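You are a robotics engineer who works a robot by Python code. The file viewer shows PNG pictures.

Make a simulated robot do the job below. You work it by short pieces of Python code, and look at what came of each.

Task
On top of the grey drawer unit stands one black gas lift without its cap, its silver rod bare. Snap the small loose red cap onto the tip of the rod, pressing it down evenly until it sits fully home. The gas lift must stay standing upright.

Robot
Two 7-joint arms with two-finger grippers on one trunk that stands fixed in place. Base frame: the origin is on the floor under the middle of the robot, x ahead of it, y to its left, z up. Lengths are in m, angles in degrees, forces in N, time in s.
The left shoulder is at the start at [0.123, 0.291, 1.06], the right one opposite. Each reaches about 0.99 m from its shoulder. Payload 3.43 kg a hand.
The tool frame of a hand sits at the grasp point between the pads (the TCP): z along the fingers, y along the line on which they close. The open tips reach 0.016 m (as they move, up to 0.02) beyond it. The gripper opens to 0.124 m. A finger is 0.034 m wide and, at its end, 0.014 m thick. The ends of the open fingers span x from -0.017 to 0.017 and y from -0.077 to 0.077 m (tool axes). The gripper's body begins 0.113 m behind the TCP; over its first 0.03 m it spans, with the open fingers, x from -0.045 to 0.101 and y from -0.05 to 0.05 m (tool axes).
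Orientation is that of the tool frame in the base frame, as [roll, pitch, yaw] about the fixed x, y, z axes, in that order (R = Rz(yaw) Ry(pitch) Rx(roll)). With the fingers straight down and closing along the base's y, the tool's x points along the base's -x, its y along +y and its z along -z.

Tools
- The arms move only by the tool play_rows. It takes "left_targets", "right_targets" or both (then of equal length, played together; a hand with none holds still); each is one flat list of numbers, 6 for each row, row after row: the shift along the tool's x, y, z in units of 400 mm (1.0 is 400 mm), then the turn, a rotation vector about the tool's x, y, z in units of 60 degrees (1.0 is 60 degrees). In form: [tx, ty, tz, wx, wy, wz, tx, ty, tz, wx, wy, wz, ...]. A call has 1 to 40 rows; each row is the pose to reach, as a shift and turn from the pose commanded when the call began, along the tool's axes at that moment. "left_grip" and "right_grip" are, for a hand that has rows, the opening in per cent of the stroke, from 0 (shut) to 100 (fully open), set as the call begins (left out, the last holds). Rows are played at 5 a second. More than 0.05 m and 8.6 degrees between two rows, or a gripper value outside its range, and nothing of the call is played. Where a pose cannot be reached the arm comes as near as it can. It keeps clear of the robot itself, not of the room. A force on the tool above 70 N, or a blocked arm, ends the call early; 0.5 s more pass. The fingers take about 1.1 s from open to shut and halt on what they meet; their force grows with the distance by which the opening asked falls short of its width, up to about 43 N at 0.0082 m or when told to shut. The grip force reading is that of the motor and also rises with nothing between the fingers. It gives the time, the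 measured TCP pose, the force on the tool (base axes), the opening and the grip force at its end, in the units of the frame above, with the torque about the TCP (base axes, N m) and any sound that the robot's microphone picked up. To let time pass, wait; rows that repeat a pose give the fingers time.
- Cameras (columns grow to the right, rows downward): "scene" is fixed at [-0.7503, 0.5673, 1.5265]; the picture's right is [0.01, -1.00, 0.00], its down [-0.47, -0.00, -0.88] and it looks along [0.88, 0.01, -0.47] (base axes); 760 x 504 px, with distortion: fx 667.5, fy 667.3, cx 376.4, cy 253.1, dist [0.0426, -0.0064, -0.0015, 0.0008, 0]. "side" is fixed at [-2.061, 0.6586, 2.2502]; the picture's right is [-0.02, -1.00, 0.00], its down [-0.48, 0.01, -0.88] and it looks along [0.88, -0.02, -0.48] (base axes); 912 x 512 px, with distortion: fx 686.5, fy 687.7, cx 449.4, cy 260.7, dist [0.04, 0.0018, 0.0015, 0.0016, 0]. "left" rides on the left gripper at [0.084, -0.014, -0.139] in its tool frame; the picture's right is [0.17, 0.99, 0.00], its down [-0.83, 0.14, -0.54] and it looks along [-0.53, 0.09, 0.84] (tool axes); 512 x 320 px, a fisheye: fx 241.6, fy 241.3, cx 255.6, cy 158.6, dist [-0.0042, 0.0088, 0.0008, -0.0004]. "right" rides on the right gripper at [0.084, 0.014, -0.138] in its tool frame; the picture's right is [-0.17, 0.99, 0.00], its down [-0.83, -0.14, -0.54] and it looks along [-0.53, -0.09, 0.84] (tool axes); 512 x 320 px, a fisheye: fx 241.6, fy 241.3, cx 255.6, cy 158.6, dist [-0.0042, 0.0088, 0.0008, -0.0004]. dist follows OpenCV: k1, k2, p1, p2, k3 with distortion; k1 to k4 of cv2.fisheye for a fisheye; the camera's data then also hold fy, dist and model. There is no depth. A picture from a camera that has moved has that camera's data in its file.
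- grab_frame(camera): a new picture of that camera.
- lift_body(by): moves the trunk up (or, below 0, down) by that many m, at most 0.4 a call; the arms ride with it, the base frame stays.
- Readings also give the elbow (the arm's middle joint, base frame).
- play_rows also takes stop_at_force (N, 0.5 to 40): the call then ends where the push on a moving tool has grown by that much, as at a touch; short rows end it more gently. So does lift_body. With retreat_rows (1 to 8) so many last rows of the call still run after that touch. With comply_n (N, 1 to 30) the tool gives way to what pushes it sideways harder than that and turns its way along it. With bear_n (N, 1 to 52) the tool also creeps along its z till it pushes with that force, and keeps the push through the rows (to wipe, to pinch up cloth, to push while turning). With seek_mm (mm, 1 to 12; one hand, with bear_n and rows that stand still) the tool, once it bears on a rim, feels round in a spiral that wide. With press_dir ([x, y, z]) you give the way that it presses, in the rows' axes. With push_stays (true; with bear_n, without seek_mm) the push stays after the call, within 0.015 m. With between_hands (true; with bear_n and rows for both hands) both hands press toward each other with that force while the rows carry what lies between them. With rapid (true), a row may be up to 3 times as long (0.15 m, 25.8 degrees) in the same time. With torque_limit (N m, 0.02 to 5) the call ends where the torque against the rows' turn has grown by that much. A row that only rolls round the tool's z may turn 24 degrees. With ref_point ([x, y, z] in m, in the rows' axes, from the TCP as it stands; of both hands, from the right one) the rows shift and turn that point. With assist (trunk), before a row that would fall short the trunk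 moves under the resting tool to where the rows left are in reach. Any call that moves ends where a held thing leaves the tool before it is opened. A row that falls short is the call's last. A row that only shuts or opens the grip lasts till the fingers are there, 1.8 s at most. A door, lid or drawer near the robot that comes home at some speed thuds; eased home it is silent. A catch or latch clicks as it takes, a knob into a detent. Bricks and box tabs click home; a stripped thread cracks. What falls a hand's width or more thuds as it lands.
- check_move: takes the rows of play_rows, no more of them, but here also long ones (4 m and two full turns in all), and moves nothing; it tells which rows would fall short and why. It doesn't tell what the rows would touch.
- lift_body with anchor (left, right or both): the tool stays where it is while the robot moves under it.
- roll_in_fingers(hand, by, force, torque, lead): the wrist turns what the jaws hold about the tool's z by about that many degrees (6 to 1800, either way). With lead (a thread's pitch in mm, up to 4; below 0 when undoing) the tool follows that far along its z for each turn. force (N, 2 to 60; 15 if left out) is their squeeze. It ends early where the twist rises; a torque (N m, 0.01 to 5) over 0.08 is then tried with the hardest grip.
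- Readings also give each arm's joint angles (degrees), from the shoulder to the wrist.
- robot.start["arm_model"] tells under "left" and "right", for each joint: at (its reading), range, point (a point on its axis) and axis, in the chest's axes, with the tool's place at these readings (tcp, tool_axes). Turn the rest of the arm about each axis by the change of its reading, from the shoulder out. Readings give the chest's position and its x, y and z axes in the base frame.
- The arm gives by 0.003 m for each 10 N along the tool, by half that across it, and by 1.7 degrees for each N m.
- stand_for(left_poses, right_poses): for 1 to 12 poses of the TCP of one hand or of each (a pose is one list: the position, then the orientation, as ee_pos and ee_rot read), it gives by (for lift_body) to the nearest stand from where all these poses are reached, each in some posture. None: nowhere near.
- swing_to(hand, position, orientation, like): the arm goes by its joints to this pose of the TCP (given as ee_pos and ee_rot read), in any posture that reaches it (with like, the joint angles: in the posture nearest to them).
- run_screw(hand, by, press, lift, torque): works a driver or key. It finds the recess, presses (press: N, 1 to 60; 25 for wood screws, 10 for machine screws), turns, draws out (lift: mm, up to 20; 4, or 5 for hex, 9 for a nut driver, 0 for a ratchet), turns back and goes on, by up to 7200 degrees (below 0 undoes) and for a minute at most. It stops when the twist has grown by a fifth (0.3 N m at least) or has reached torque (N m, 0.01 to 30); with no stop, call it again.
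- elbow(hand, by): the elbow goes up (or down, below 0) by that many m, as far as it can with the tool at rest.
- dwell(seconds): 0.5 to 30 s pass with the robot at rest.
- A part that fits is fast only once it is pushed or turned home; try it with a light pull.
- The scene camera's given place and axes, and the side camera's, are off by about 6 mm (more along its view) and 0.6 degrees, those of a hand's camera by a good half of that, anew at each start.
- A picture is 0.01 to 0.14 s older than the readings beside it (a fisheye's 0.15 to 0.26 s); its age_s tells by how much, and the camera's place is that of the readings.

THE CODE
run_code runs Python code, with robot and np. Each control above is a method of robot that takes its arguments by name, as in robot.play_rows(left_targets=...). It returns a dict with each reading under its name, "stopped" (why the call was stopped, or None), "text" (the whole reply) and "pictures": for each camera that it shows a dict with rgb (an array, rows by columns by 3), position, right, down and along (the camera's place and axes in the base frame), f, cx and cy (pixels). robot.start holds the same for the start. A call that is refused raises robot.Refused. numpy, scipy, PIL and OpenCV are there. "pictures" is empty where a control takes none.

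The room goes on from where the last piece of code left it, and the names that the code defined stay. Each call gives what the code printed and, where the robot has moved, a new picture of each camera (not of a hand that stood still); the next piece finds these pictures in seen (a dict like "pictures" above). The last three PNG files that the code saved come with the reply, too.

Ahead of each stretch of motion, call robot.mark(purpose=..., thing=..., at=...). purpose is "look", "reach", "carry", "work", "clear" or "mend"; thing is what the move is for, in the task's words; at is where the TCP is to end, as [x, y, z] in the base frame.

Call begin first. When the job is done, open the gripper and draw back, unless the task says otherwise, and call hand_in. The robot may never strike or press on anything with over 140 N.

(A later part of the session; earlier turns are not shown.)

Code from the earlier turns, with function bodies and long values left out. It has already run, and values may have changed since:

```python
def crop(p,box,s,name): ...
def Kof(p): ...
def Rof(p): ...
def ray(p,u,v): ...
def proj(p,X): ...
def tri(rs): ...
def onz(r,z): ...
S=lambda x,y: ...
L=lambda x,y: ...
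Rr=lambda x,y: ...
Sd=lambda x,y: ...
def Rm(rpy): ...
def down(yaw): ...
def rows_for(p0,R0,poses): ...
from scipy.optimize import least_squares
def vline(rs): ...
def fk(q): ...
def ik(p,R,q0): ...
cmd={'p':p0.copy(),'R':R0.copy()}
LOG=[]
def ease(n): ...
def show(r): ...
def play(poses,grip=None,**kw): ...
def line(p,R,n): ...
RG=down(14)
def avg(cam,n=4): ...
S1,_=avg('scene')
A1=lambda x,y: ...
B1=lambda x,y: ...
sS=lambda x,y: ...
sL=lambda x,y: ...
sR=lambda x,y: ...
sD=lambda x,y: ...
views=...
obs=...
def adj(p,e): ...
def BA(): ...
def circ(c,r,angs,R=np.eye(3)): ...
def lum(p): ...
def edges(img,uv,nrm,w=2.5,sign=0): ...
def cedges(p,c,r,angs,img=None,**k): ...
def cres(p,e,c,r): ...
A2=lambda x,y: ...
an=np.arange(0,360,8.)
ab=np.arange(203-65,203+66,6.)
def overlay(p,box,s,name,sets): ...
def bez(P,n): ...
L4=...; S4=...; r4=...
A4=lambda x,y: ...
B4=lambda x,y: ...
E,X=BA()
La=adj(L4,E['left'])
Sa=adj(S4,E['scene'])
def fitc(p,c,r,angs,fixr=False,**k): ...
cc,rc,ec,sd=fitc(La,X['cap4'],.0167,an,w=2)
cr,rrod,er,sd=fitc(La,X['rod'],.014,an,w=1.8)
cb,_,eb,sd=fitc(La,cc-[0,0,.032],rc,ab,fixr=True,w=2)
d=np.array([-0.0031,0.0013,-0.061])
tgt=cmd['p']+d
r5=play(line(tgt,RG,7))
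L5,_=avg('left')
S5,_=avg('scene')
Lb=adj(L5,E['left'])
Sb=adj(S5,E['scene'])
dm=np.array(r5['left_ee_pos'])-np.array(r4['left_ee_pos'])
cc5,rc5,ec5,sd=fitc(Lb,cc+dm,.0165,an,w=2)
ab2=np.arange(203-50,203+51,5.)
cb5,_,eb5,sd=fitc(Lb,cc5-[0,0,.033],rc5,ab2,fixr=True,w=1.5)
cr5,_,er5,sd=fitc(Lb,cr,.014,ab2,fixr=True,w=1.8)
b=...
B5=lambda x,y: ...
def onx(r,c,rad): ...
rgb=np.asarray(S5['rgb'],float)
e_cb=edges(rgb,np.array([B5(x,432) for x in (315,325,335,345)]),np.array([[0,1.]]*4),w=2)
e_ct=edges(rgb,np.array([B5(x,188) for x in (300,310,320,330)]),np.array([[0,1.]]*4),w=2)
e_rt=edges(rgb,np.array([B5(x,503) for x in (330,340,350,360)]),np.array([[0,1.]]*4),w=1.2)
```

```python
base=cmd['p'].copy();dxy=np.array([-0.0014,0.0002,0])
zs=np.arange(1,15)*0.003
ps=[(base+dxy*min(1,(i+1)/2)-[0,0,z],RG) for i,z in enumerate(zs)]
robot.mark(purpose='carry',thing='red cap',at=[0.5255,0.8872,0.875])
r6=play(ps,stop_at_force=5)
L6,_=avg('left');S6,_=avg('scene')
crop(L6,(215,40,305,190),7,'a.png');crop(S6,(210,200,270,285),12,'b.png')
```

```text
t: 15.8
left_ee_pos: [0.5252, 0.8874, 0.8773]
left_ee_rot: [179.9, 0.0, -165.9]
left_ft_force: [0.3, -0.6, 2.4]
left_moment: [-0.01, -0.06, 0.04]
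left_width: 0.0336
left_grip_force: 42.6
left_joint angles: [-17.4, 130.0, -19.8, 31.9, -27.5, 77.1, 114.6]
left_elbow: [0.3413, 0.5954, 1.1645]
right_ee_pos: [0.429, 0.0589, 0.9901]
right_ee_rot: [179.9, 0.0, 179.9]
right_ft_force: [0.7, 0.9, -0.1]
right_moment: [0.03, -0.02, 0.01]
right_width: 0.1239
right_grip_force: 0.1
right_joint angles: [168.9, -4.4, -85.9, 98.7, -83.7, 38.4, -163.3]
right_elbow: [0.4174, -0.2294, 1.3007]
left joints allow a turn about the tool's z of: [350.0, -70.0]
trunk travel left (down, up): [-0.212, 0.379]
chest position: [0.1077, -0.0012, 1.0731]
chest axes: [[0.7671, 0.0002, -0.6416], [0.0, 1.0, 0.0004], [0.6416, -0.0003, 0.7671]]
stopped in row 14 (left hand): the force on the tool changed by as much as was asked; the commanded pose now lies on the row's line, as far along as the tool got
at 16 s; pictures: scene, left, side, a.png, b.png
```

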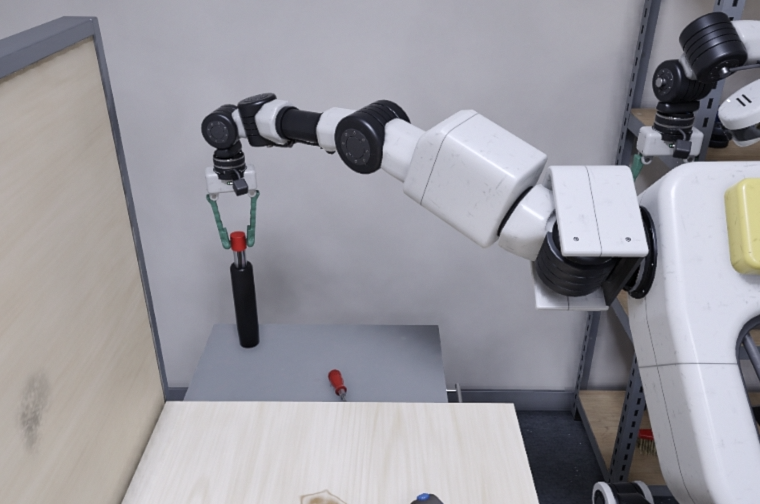

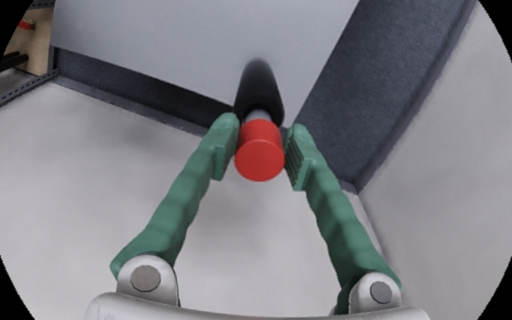

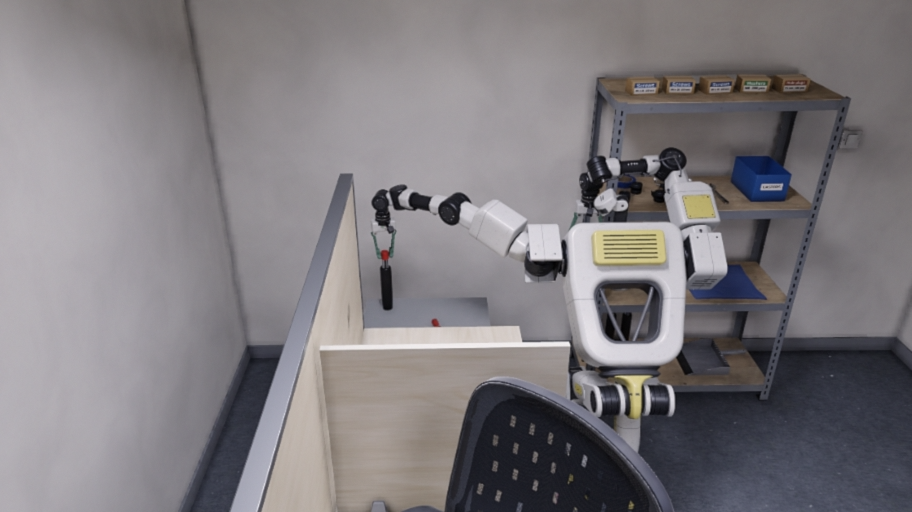

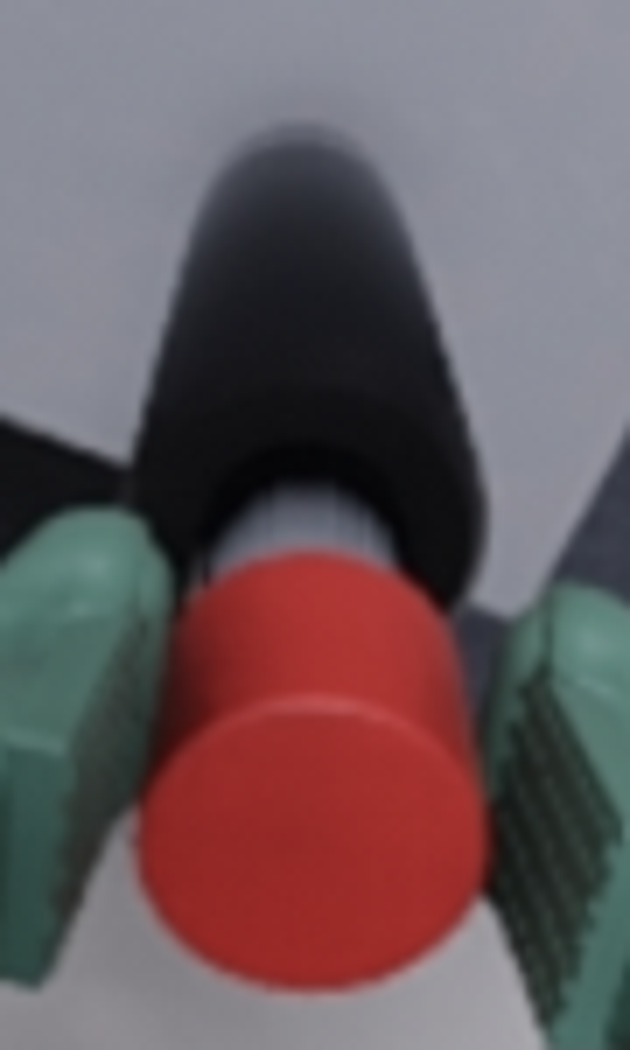

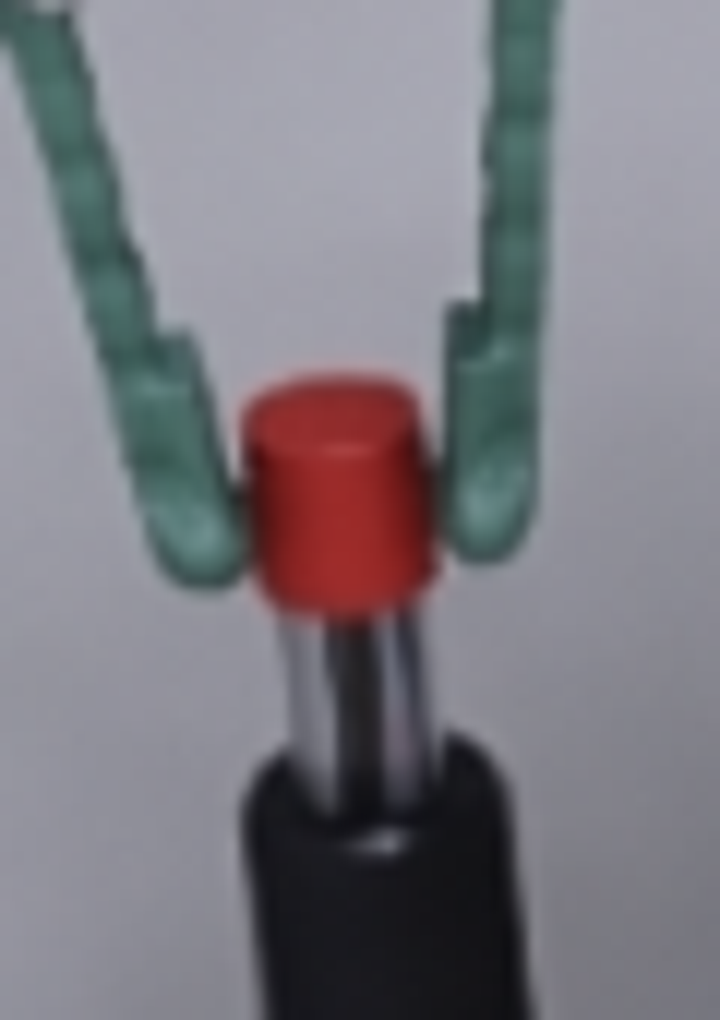

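```python
cmd['p']=np.array(r6['left_ee_pos'])
robot.mark(purpose='work',thing='red cap',at=[0.5252,0.8874,0.874])
r7=play([(cmd['p'],RG)]*8,bear_n=30)
L7,_=avg('left');S7,_=avg('scene')
crop(L7,(215,40,305,190),7,'a.png');crop(S7,(210,200,270,285),12,'b.png')
```

```text
t: 17.6
left_ee_pos: [0.5253, 0.8862, 0.8755]
left_ee_rot: [179.5, 0.7, -166.0]
left_ft_force: [-1.1, 1.5, 29.0]
left_mean force: [0.28, 1.14, 22.22]
left_moment: [0.08, -0.16, 0.04]
left_width: 0.0336
left_grip_force: 43.2
left_joint angles: [-17.2, 129.8, -19.0, 32.8, -28.0, 75.3, 114.4]
left_elbow: [0.3417, 0.5935, 1.1636]
right_ee_pos: [0.4278, 0.0567, 0.9913]
right_ee_rot: [179.8, 0.2, -179.9]
right_ft_force: [0.3, -0.3, 0.1]
right_mean force: [-0.09, -0.02, -0.04]
right_moment: [0.04, -0.01, 0.03]
right_width: 0.1239
right_grip_force: 0.1
right_joint angles: [168.9, -4.4, -85.9, 98.7, -83.6, 38.4, -163.3]
right_elbow: [0.4155, -0.2293, 1.3008]
left joints allow a turn about the tool's z of: [350.0, -70.0]
trunk travel left (down, up): [-0.212, 0.379]
chest position: [0.1059, -0.0021, 1.0735]
chest axes: [[0.7682, 0.0017, -0.6402], [0.0, 1.0, 0.0027], [0.6402, -0.0021, 0.7682]]
heard: snap
at 18 s; pictures: scene, side, a.png, b.png
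```

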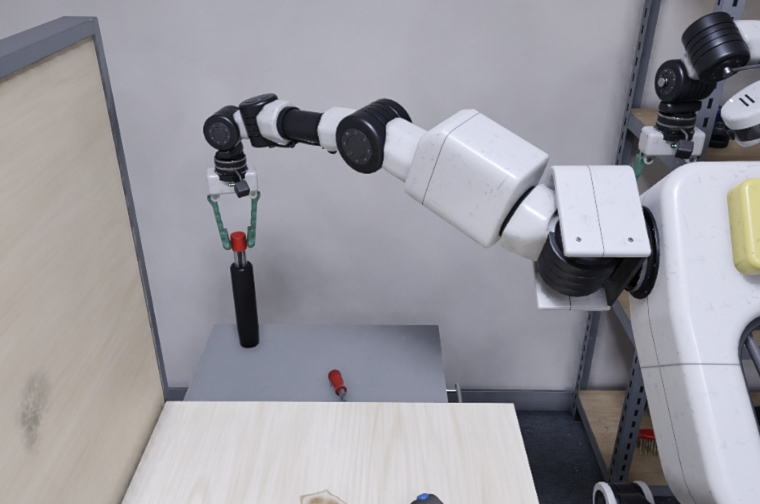

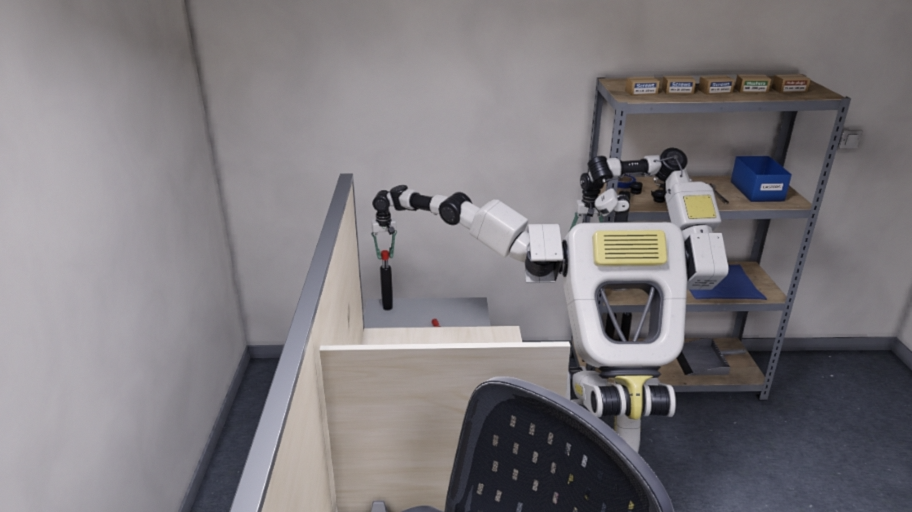

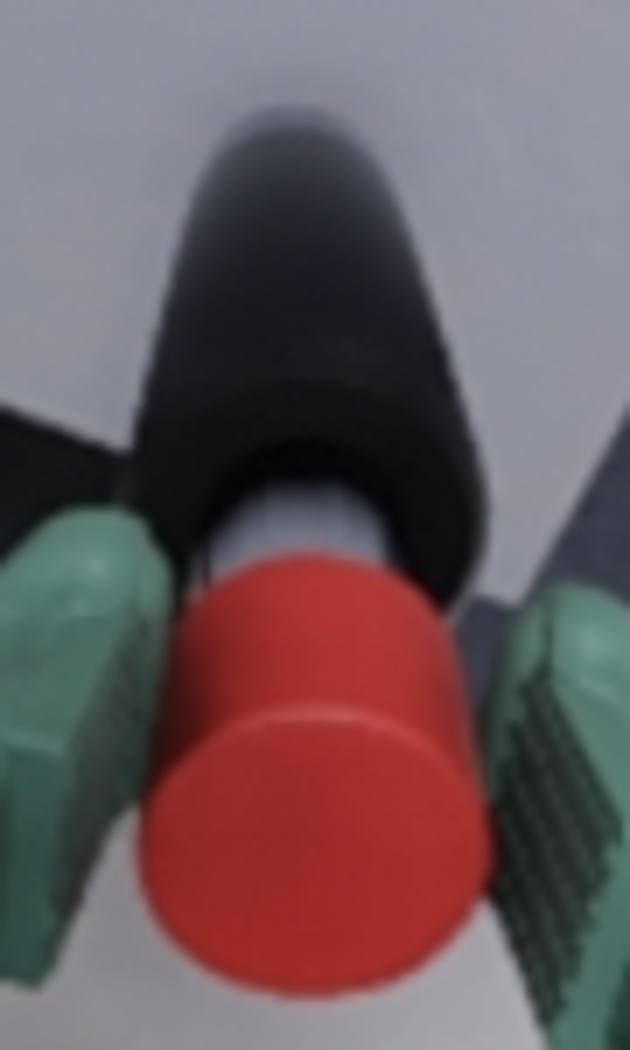

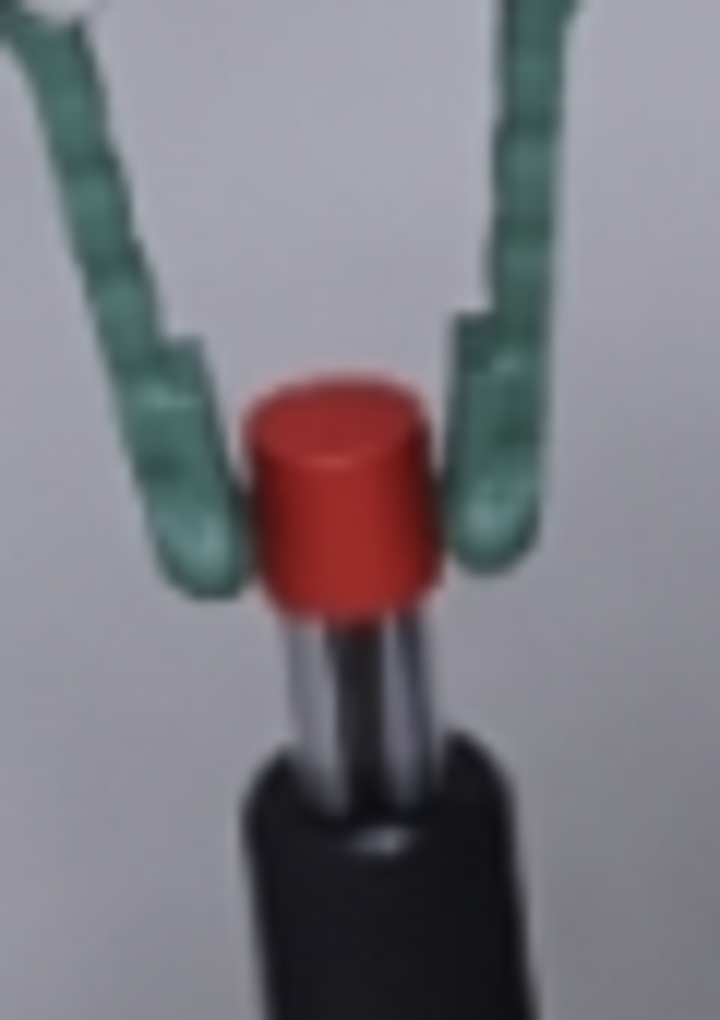

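```python
g=robot.grab_frame(camera='left');print([k for k in g]);print(g['pictures']['left']['position'],L6['position'],r7['pictures']['left']['position'] if 'left' in r7['pictures'] else None)
if 'left_ft_force' in g: show(g)
else:
    r8=robot.dwell(seconds=0.5);print(r8['text'])
```

```text
['stopped', 'text', 'taken', 'pictures']
[0.4455 0.85   1.0131] [0.4453 0.8523 1.0158] None
t: 18.1
left_ee_pos: [0.5253, 0.8862, 0.8755]
left_ee_rot: [179.5, 0.7, -166.0]
left_ft_force: [-0.8, 1.7, 28.5]
left_mean force: [-1.43, 2.13, 28.74]
left_moment: [0.03, -0.09, 0.09]
left_width: 0.0336
left_grip_force: 42.4
left_joint angles: [-17.2, 129.8, -19.0, 32.8, -28.0, 75.2, 114.4]
left_elbow: [0.3417, 0.5935, 1.1636]
right_ee_pos: [0.4278, 0.0568, 0.9914]
right_ee_rot: [179.9, 0.2, -179.9]
right_ft_force: [0.1, 0.6, -0.6]
right_mean force: [0.09, -0.1, 0.26]
right_moment: [0.02, 0.03, 0.0]
right_width: 0.1239
right_grip_force: 0.0
right_joint angles: [168.9, -4.4, -85.9, 98.7, -83.6, 38.4, -163.3]
right_elbow: [0.4155, -0.2293, 1.3008]
trunk travel left (down, up): [-0.212, 0.379]
chest position: [0.1059, -0.0021, 1.0735]
chest axes: [[0.7682, 0.0017, -0.6402], [0.0, 1.0, 0.0027], [0.6403, -0.002, 0.7682]]
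at 18 s; pictures: scene, side
```

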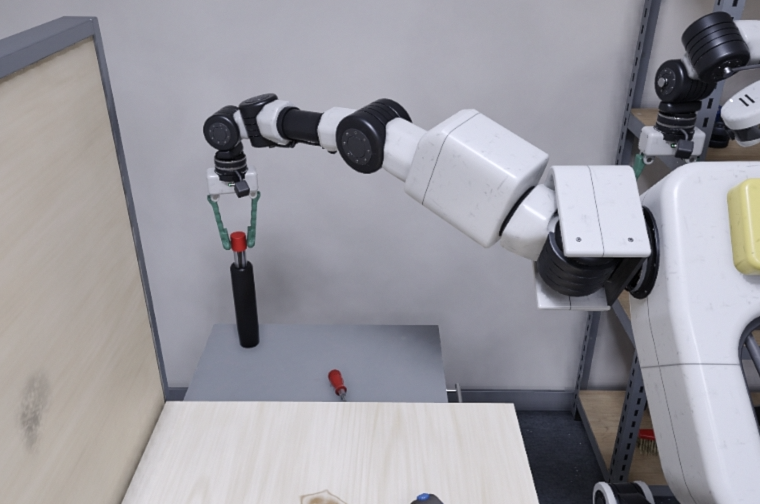

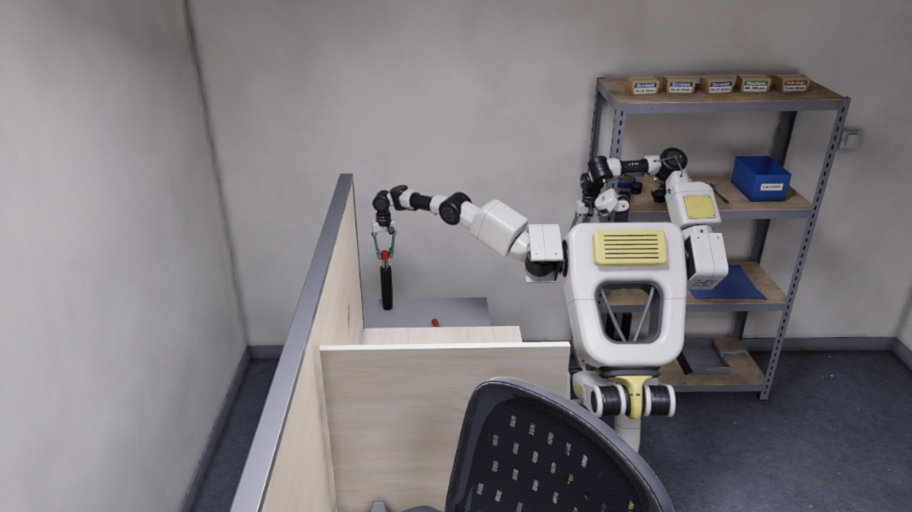

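```python
robot.mark(purpose='work',thing='red cap',at=[0.5252,0.8874,0.8765])
def up(dz,n=3,hold=2):
    rows=[]
    for s in list(np.arange(1,n+1)/n)+[1]*hold: rows+=[0,0,-dz*s/0.4,0,0,0]
    r=robot.play_rows(left_targets=rows);LOG.append(r)
    print(dz,r['left_ee_pos'],r['left_ee_rot'],r['left_ft_force'],r.get('left_mean force'),r['stopped'],[l for l in r['text'].split('\n') if 'heard' in l]);return r
ra=up(0.008,n=4)
f=ra['left_ft_force'][2];k=(28.7-f)/0.008
print('stiffness',k)
if f>-2.5 and ra['left_ee_pos'][2]<0.8775:
    ra=up(float(np.clip((f+4.5)/k,0.001,0.008)),n=3,hold=3)
L8,_=avg('left');S8,_=avg('scene')
crop(L8,(215,40,305,190),7,'a.png');crop(S8,(210,200,280,360),6,'b.png')
```

```text
0.008 [0.5252, 0.8865, 0.8755] [179.7, 0.5, -165.9] [0.6, 0.9, 15.2] [0.26, 0.45, 16.03] None []
stiffness 1687.5
0.008 [0.5247, 0.8868, 0.8752] [179.9, 0.1, -165.8] [0.6, -0.3, 1.4] [0.78, -0.08, 1.55] None []
at 21 s; pictures: scene, side, a.png, b.png
```

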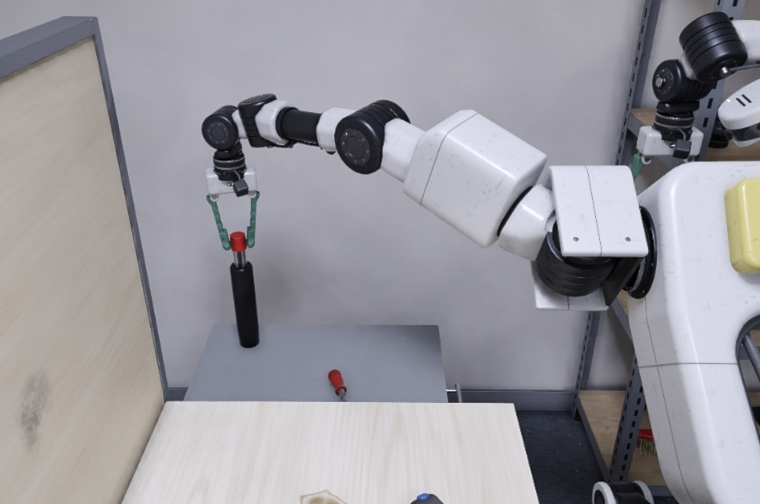

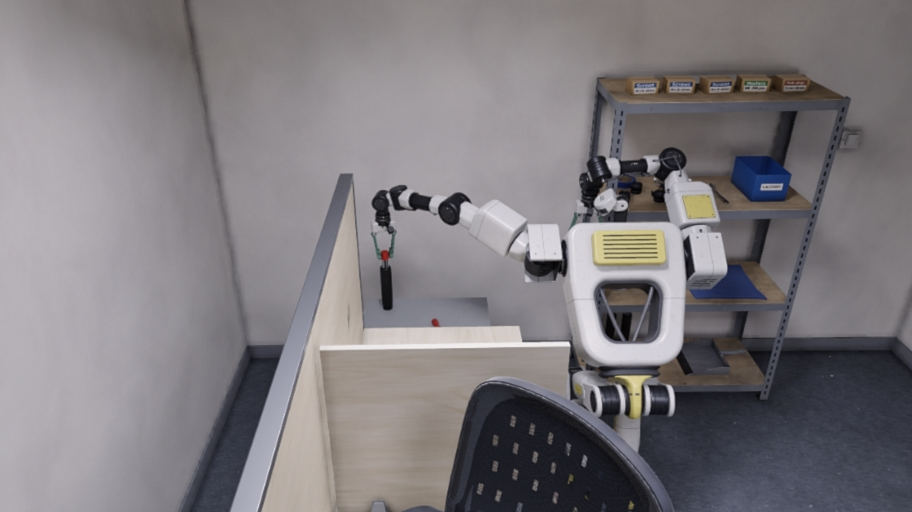

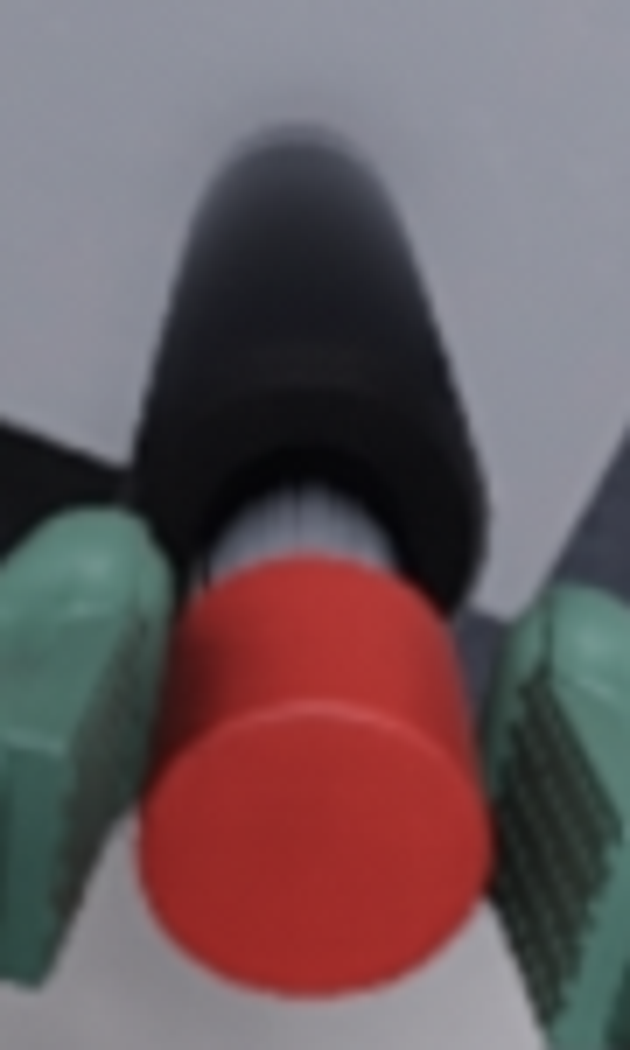

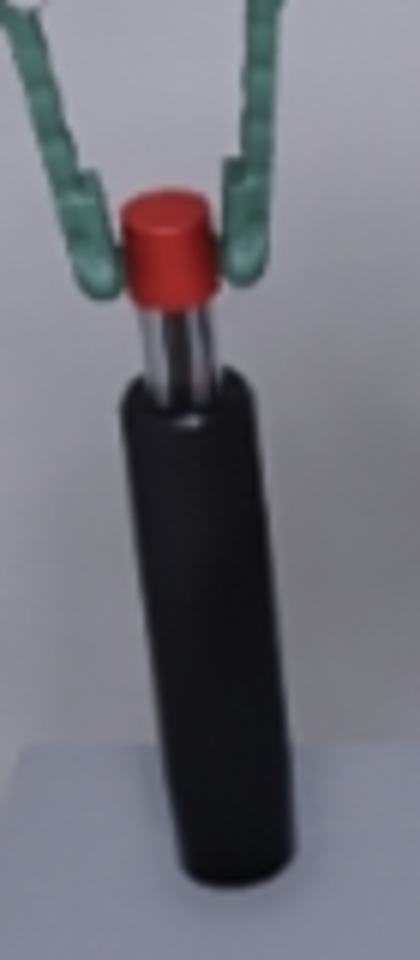

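```python
robot.mark(purpose='work',thing='red cap',at=[0.5247,0.8868,0.876])
rb=up(0.003,n=2,hold=3)
```

```text
0.003 [0.5244, 0.8882, 0.8748] [-179.9, -0.1, -165.9] [0.4, -0.2, -7.9] [0.06, 0.09, -6.32] None []
at 22 s; pictures: scene, side
```

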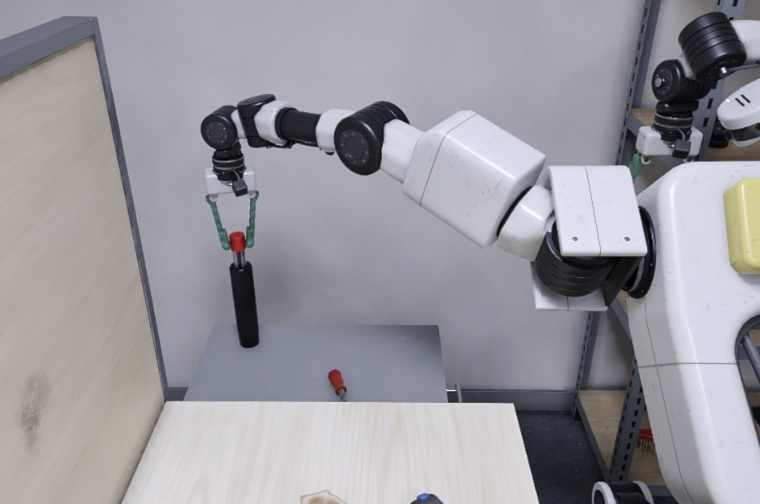

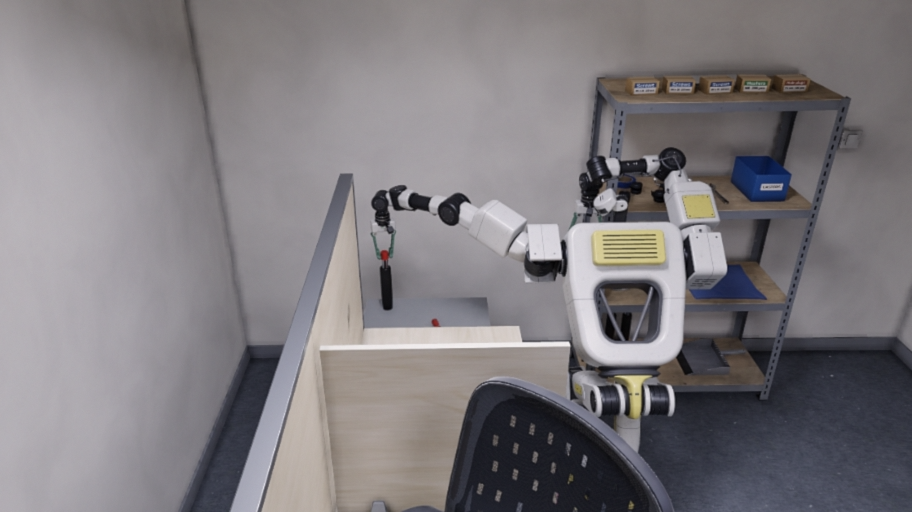

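```python
robot.mark(purpose='clear',thing='red cap',at=[0.5247,0.8872,0.875])
rc_=up(-0.0026,n=2,hold=0)
if abs(rc_['left_ft_force'][2])<4:
    r9=robot.play_rows(left_targets=[0.]*6*3,left_grip=70);print(r9['text'])
L9,_=avg('left');S9,_=avg('scene')
crop(L9,(165,40,355,200),5,'a.png');crop(S9,(195,200,285,360),6,'b.png')
```

```text
-0.0026 [0.5244, 0.8867, 0.8751] [180.0, -0.1, -165.9] [0.1, -0.5, -2.5] None None []
t: 24.1
left_ee_pos: [0.5239, 0.8866, 0.8753]
left_ee_rot: [180.0, 0.0, -165.9]
left_ft_force: [0.1, 0.9, -0.1]
left_mean force: [-0.14, -0.18, -0.11]
left_moment: [-0.01, -0.05, 0.01]
left_width: 0.0863
left_grip_force: 0.0
left_joint angles: [-17.5, 130.0, -19.7, 32.0, -27.8, 76.9, 114.4]
left_elbow: [0.3408, 0.5945, 1.1632]
right_ee_pos: [0.4296, 0.0597, 0.9895]
right_ee_rot: [-180.0, -0.1, 180.0]
right_ft_force: [-0.1, 0.4, 0.4]
right_mean force: [-0.01, 0.12, -0.05]
right_moment: [0.0, 0.0, -0.01]
right_width: 0.1239
right_grip_force: 0.0
right_joint angles: [168.9, -4.4, -85.9, 98.7, -83.6, 38.4, -163.3]
right_elbow: [0.4171, -0.2338, 1.3034]
left joints allow a turn about the tool's z of: [350.0, -70.0]
trunk travel left (down, up): [-0.212, 0.379]
chest position: [0.1084, 0.0006, 1.0741]
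chest axes: [[0.767, 0.0, -0.6417], [0.0, 1.0, 0.0], [0.6417, 0.0, 0.767]]
at 24 s; pictures: scene, left, side, a.png, b.png
```

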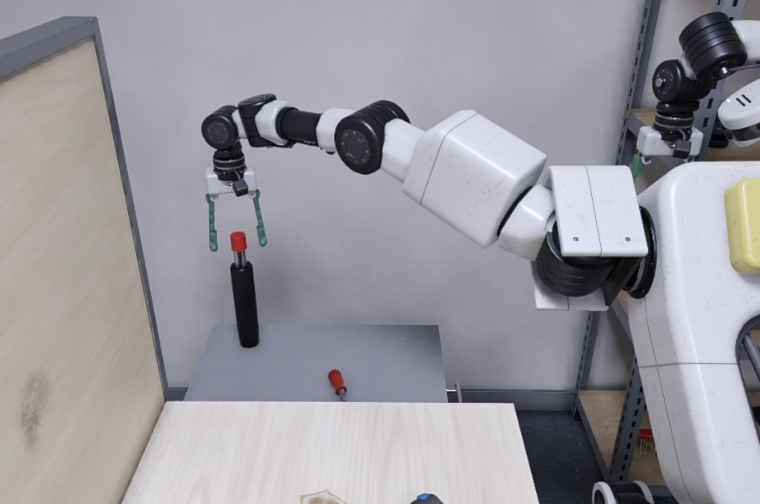

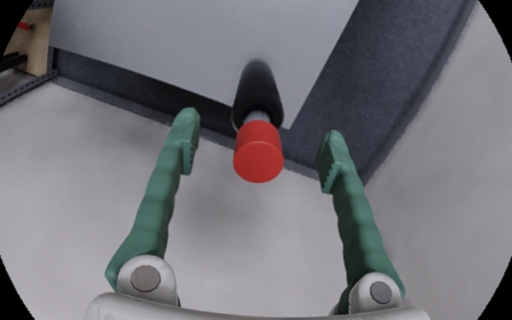

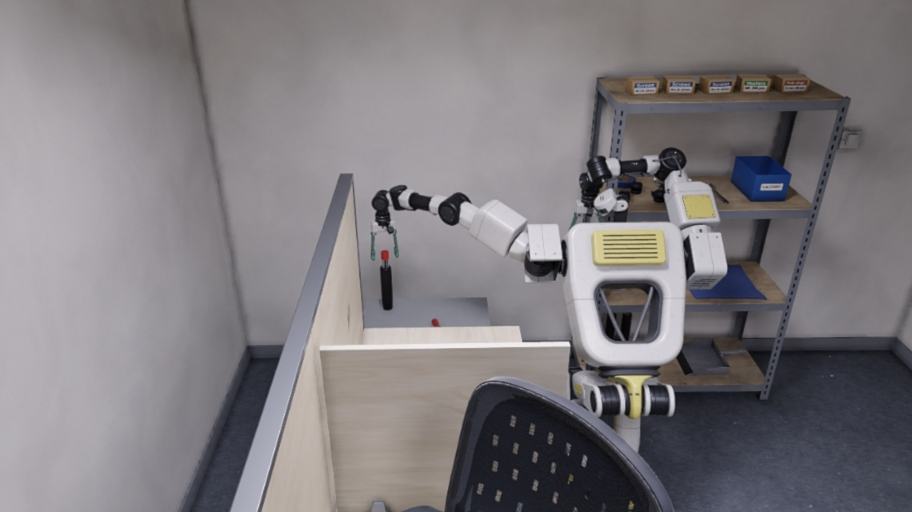

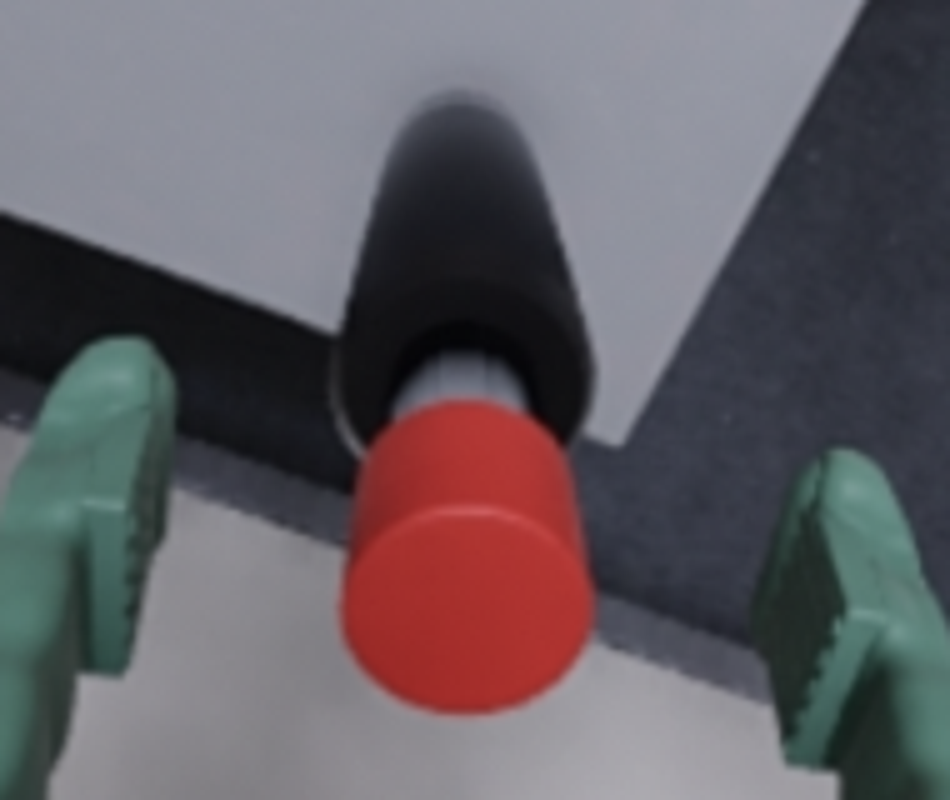

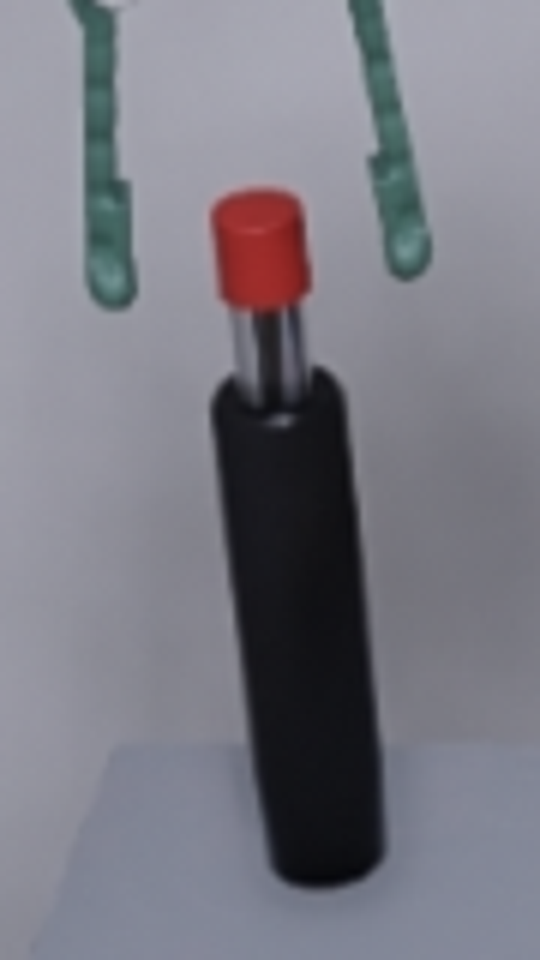

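```python
cmd['p']=np.array(r9['left_ee_pos']);cmd['R']=RG
tgt=[0.465,0.80,1.0]
ps=[(p,RG) for p in bez([cmd['p'],cmd['p']+[-.005,0,.09],[0.50,0.86,0.985],tgt],9)]
ck=robot.check_move(left_targets=rows_for(cmd['p'],cmd['R'],ps))['text'];print(ck)
if 'every row' in ck:
    robot.mark(purpose='clear',thing='gas lift',at=tgt)
    r10=play(ps)
S10,_=avg('scene')
crop(np.hstack([np.asarray(S1['rgb'])[220:360,205:285],np.asarray(S10['rgb'])[220:360,205:285]]),(0,0,160,140),6,'a.png')
```

```text
every row is in reach
t: 26.2
left_ee_pos: [0.4638, 0.8021, 1.0005]
left_ee_rot: [179.8, 0.3, -165.9]
left_ft_force: [0.8, -0.3, -0.7]
left_moment: [0.03, -0.05, 0.03]
left_width: 0.0863
left_grip_force: 0.2
left_joint angles: [17.0, 141.9, -31.2, 65.1, -47.1, 67.0, 104.0]
left_elbow: [0.2614, 0.5403, 1.3185]
right_ee_pos: [0.4295, 0.0596, 0.9895]
right_ee_rot: [-180.0, -0.1, 180.0]
right_ft_force: [1.0, -0.1, -0.7]
right_moment: [-0.04, 0.04, -0.02]
right_width: 0.1239
right_grip_force: 0.1
right_joint angles: [168.9, -4.4, -85.9, 98.7, -83.7, 38.4, -163.3]
right_elbow: [0.4171, -0.2338, 1.3034]
left joints allow a turn about the tool's z of: [300.0, -90.0]
trunk travel left (down, up): [-0.212, 0.379]
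chest position: [0.1083, 0.0006, 1.0741]
chest axes: [[0.767, 0.0, -0.6416], [0.0, 1.0, 0.0], [0.6416, 0.0, 0.767]]
at 26 s; pictures: scene, left, side, a.png
```

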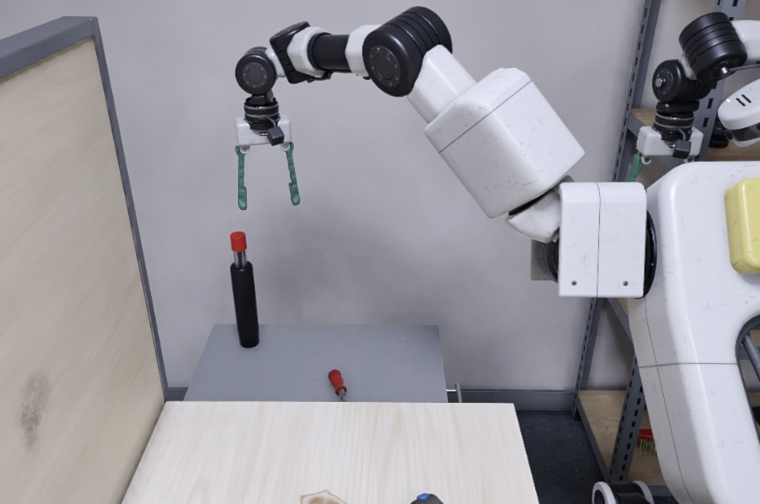

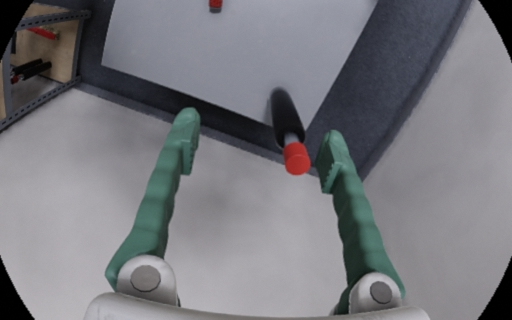

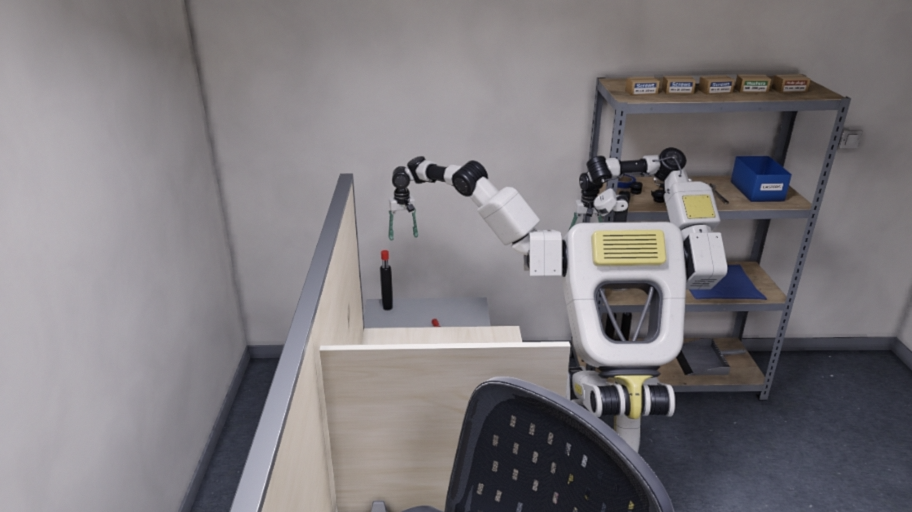

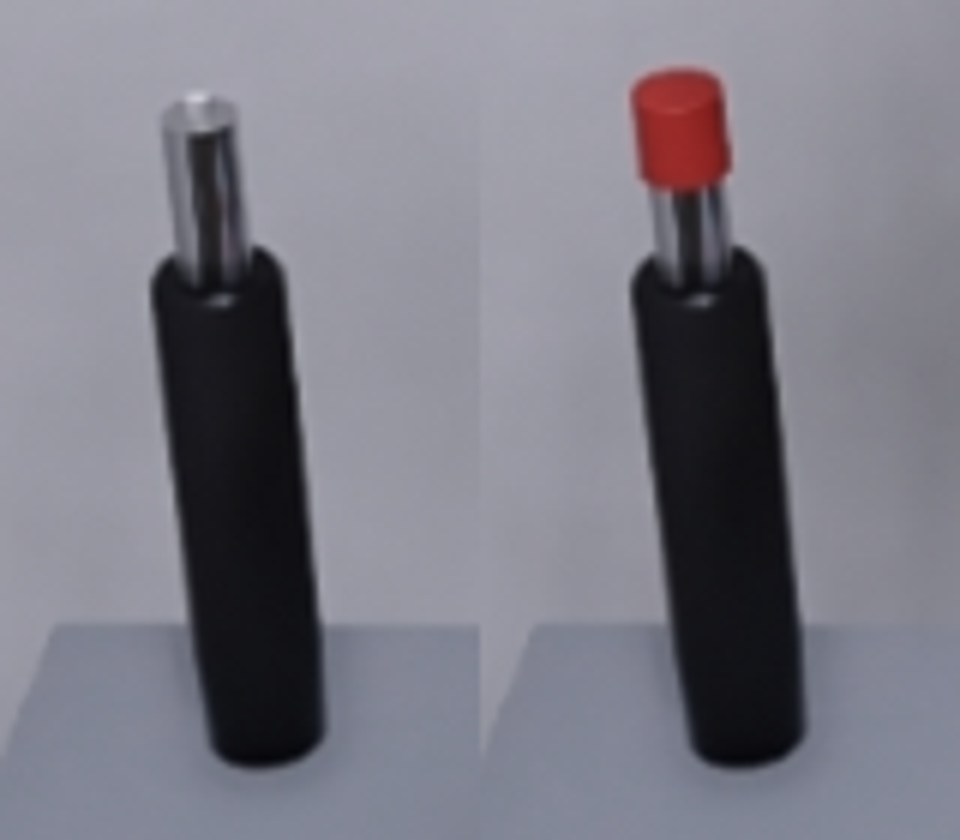

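Request:
hand_in()

```text
Handed in.
```

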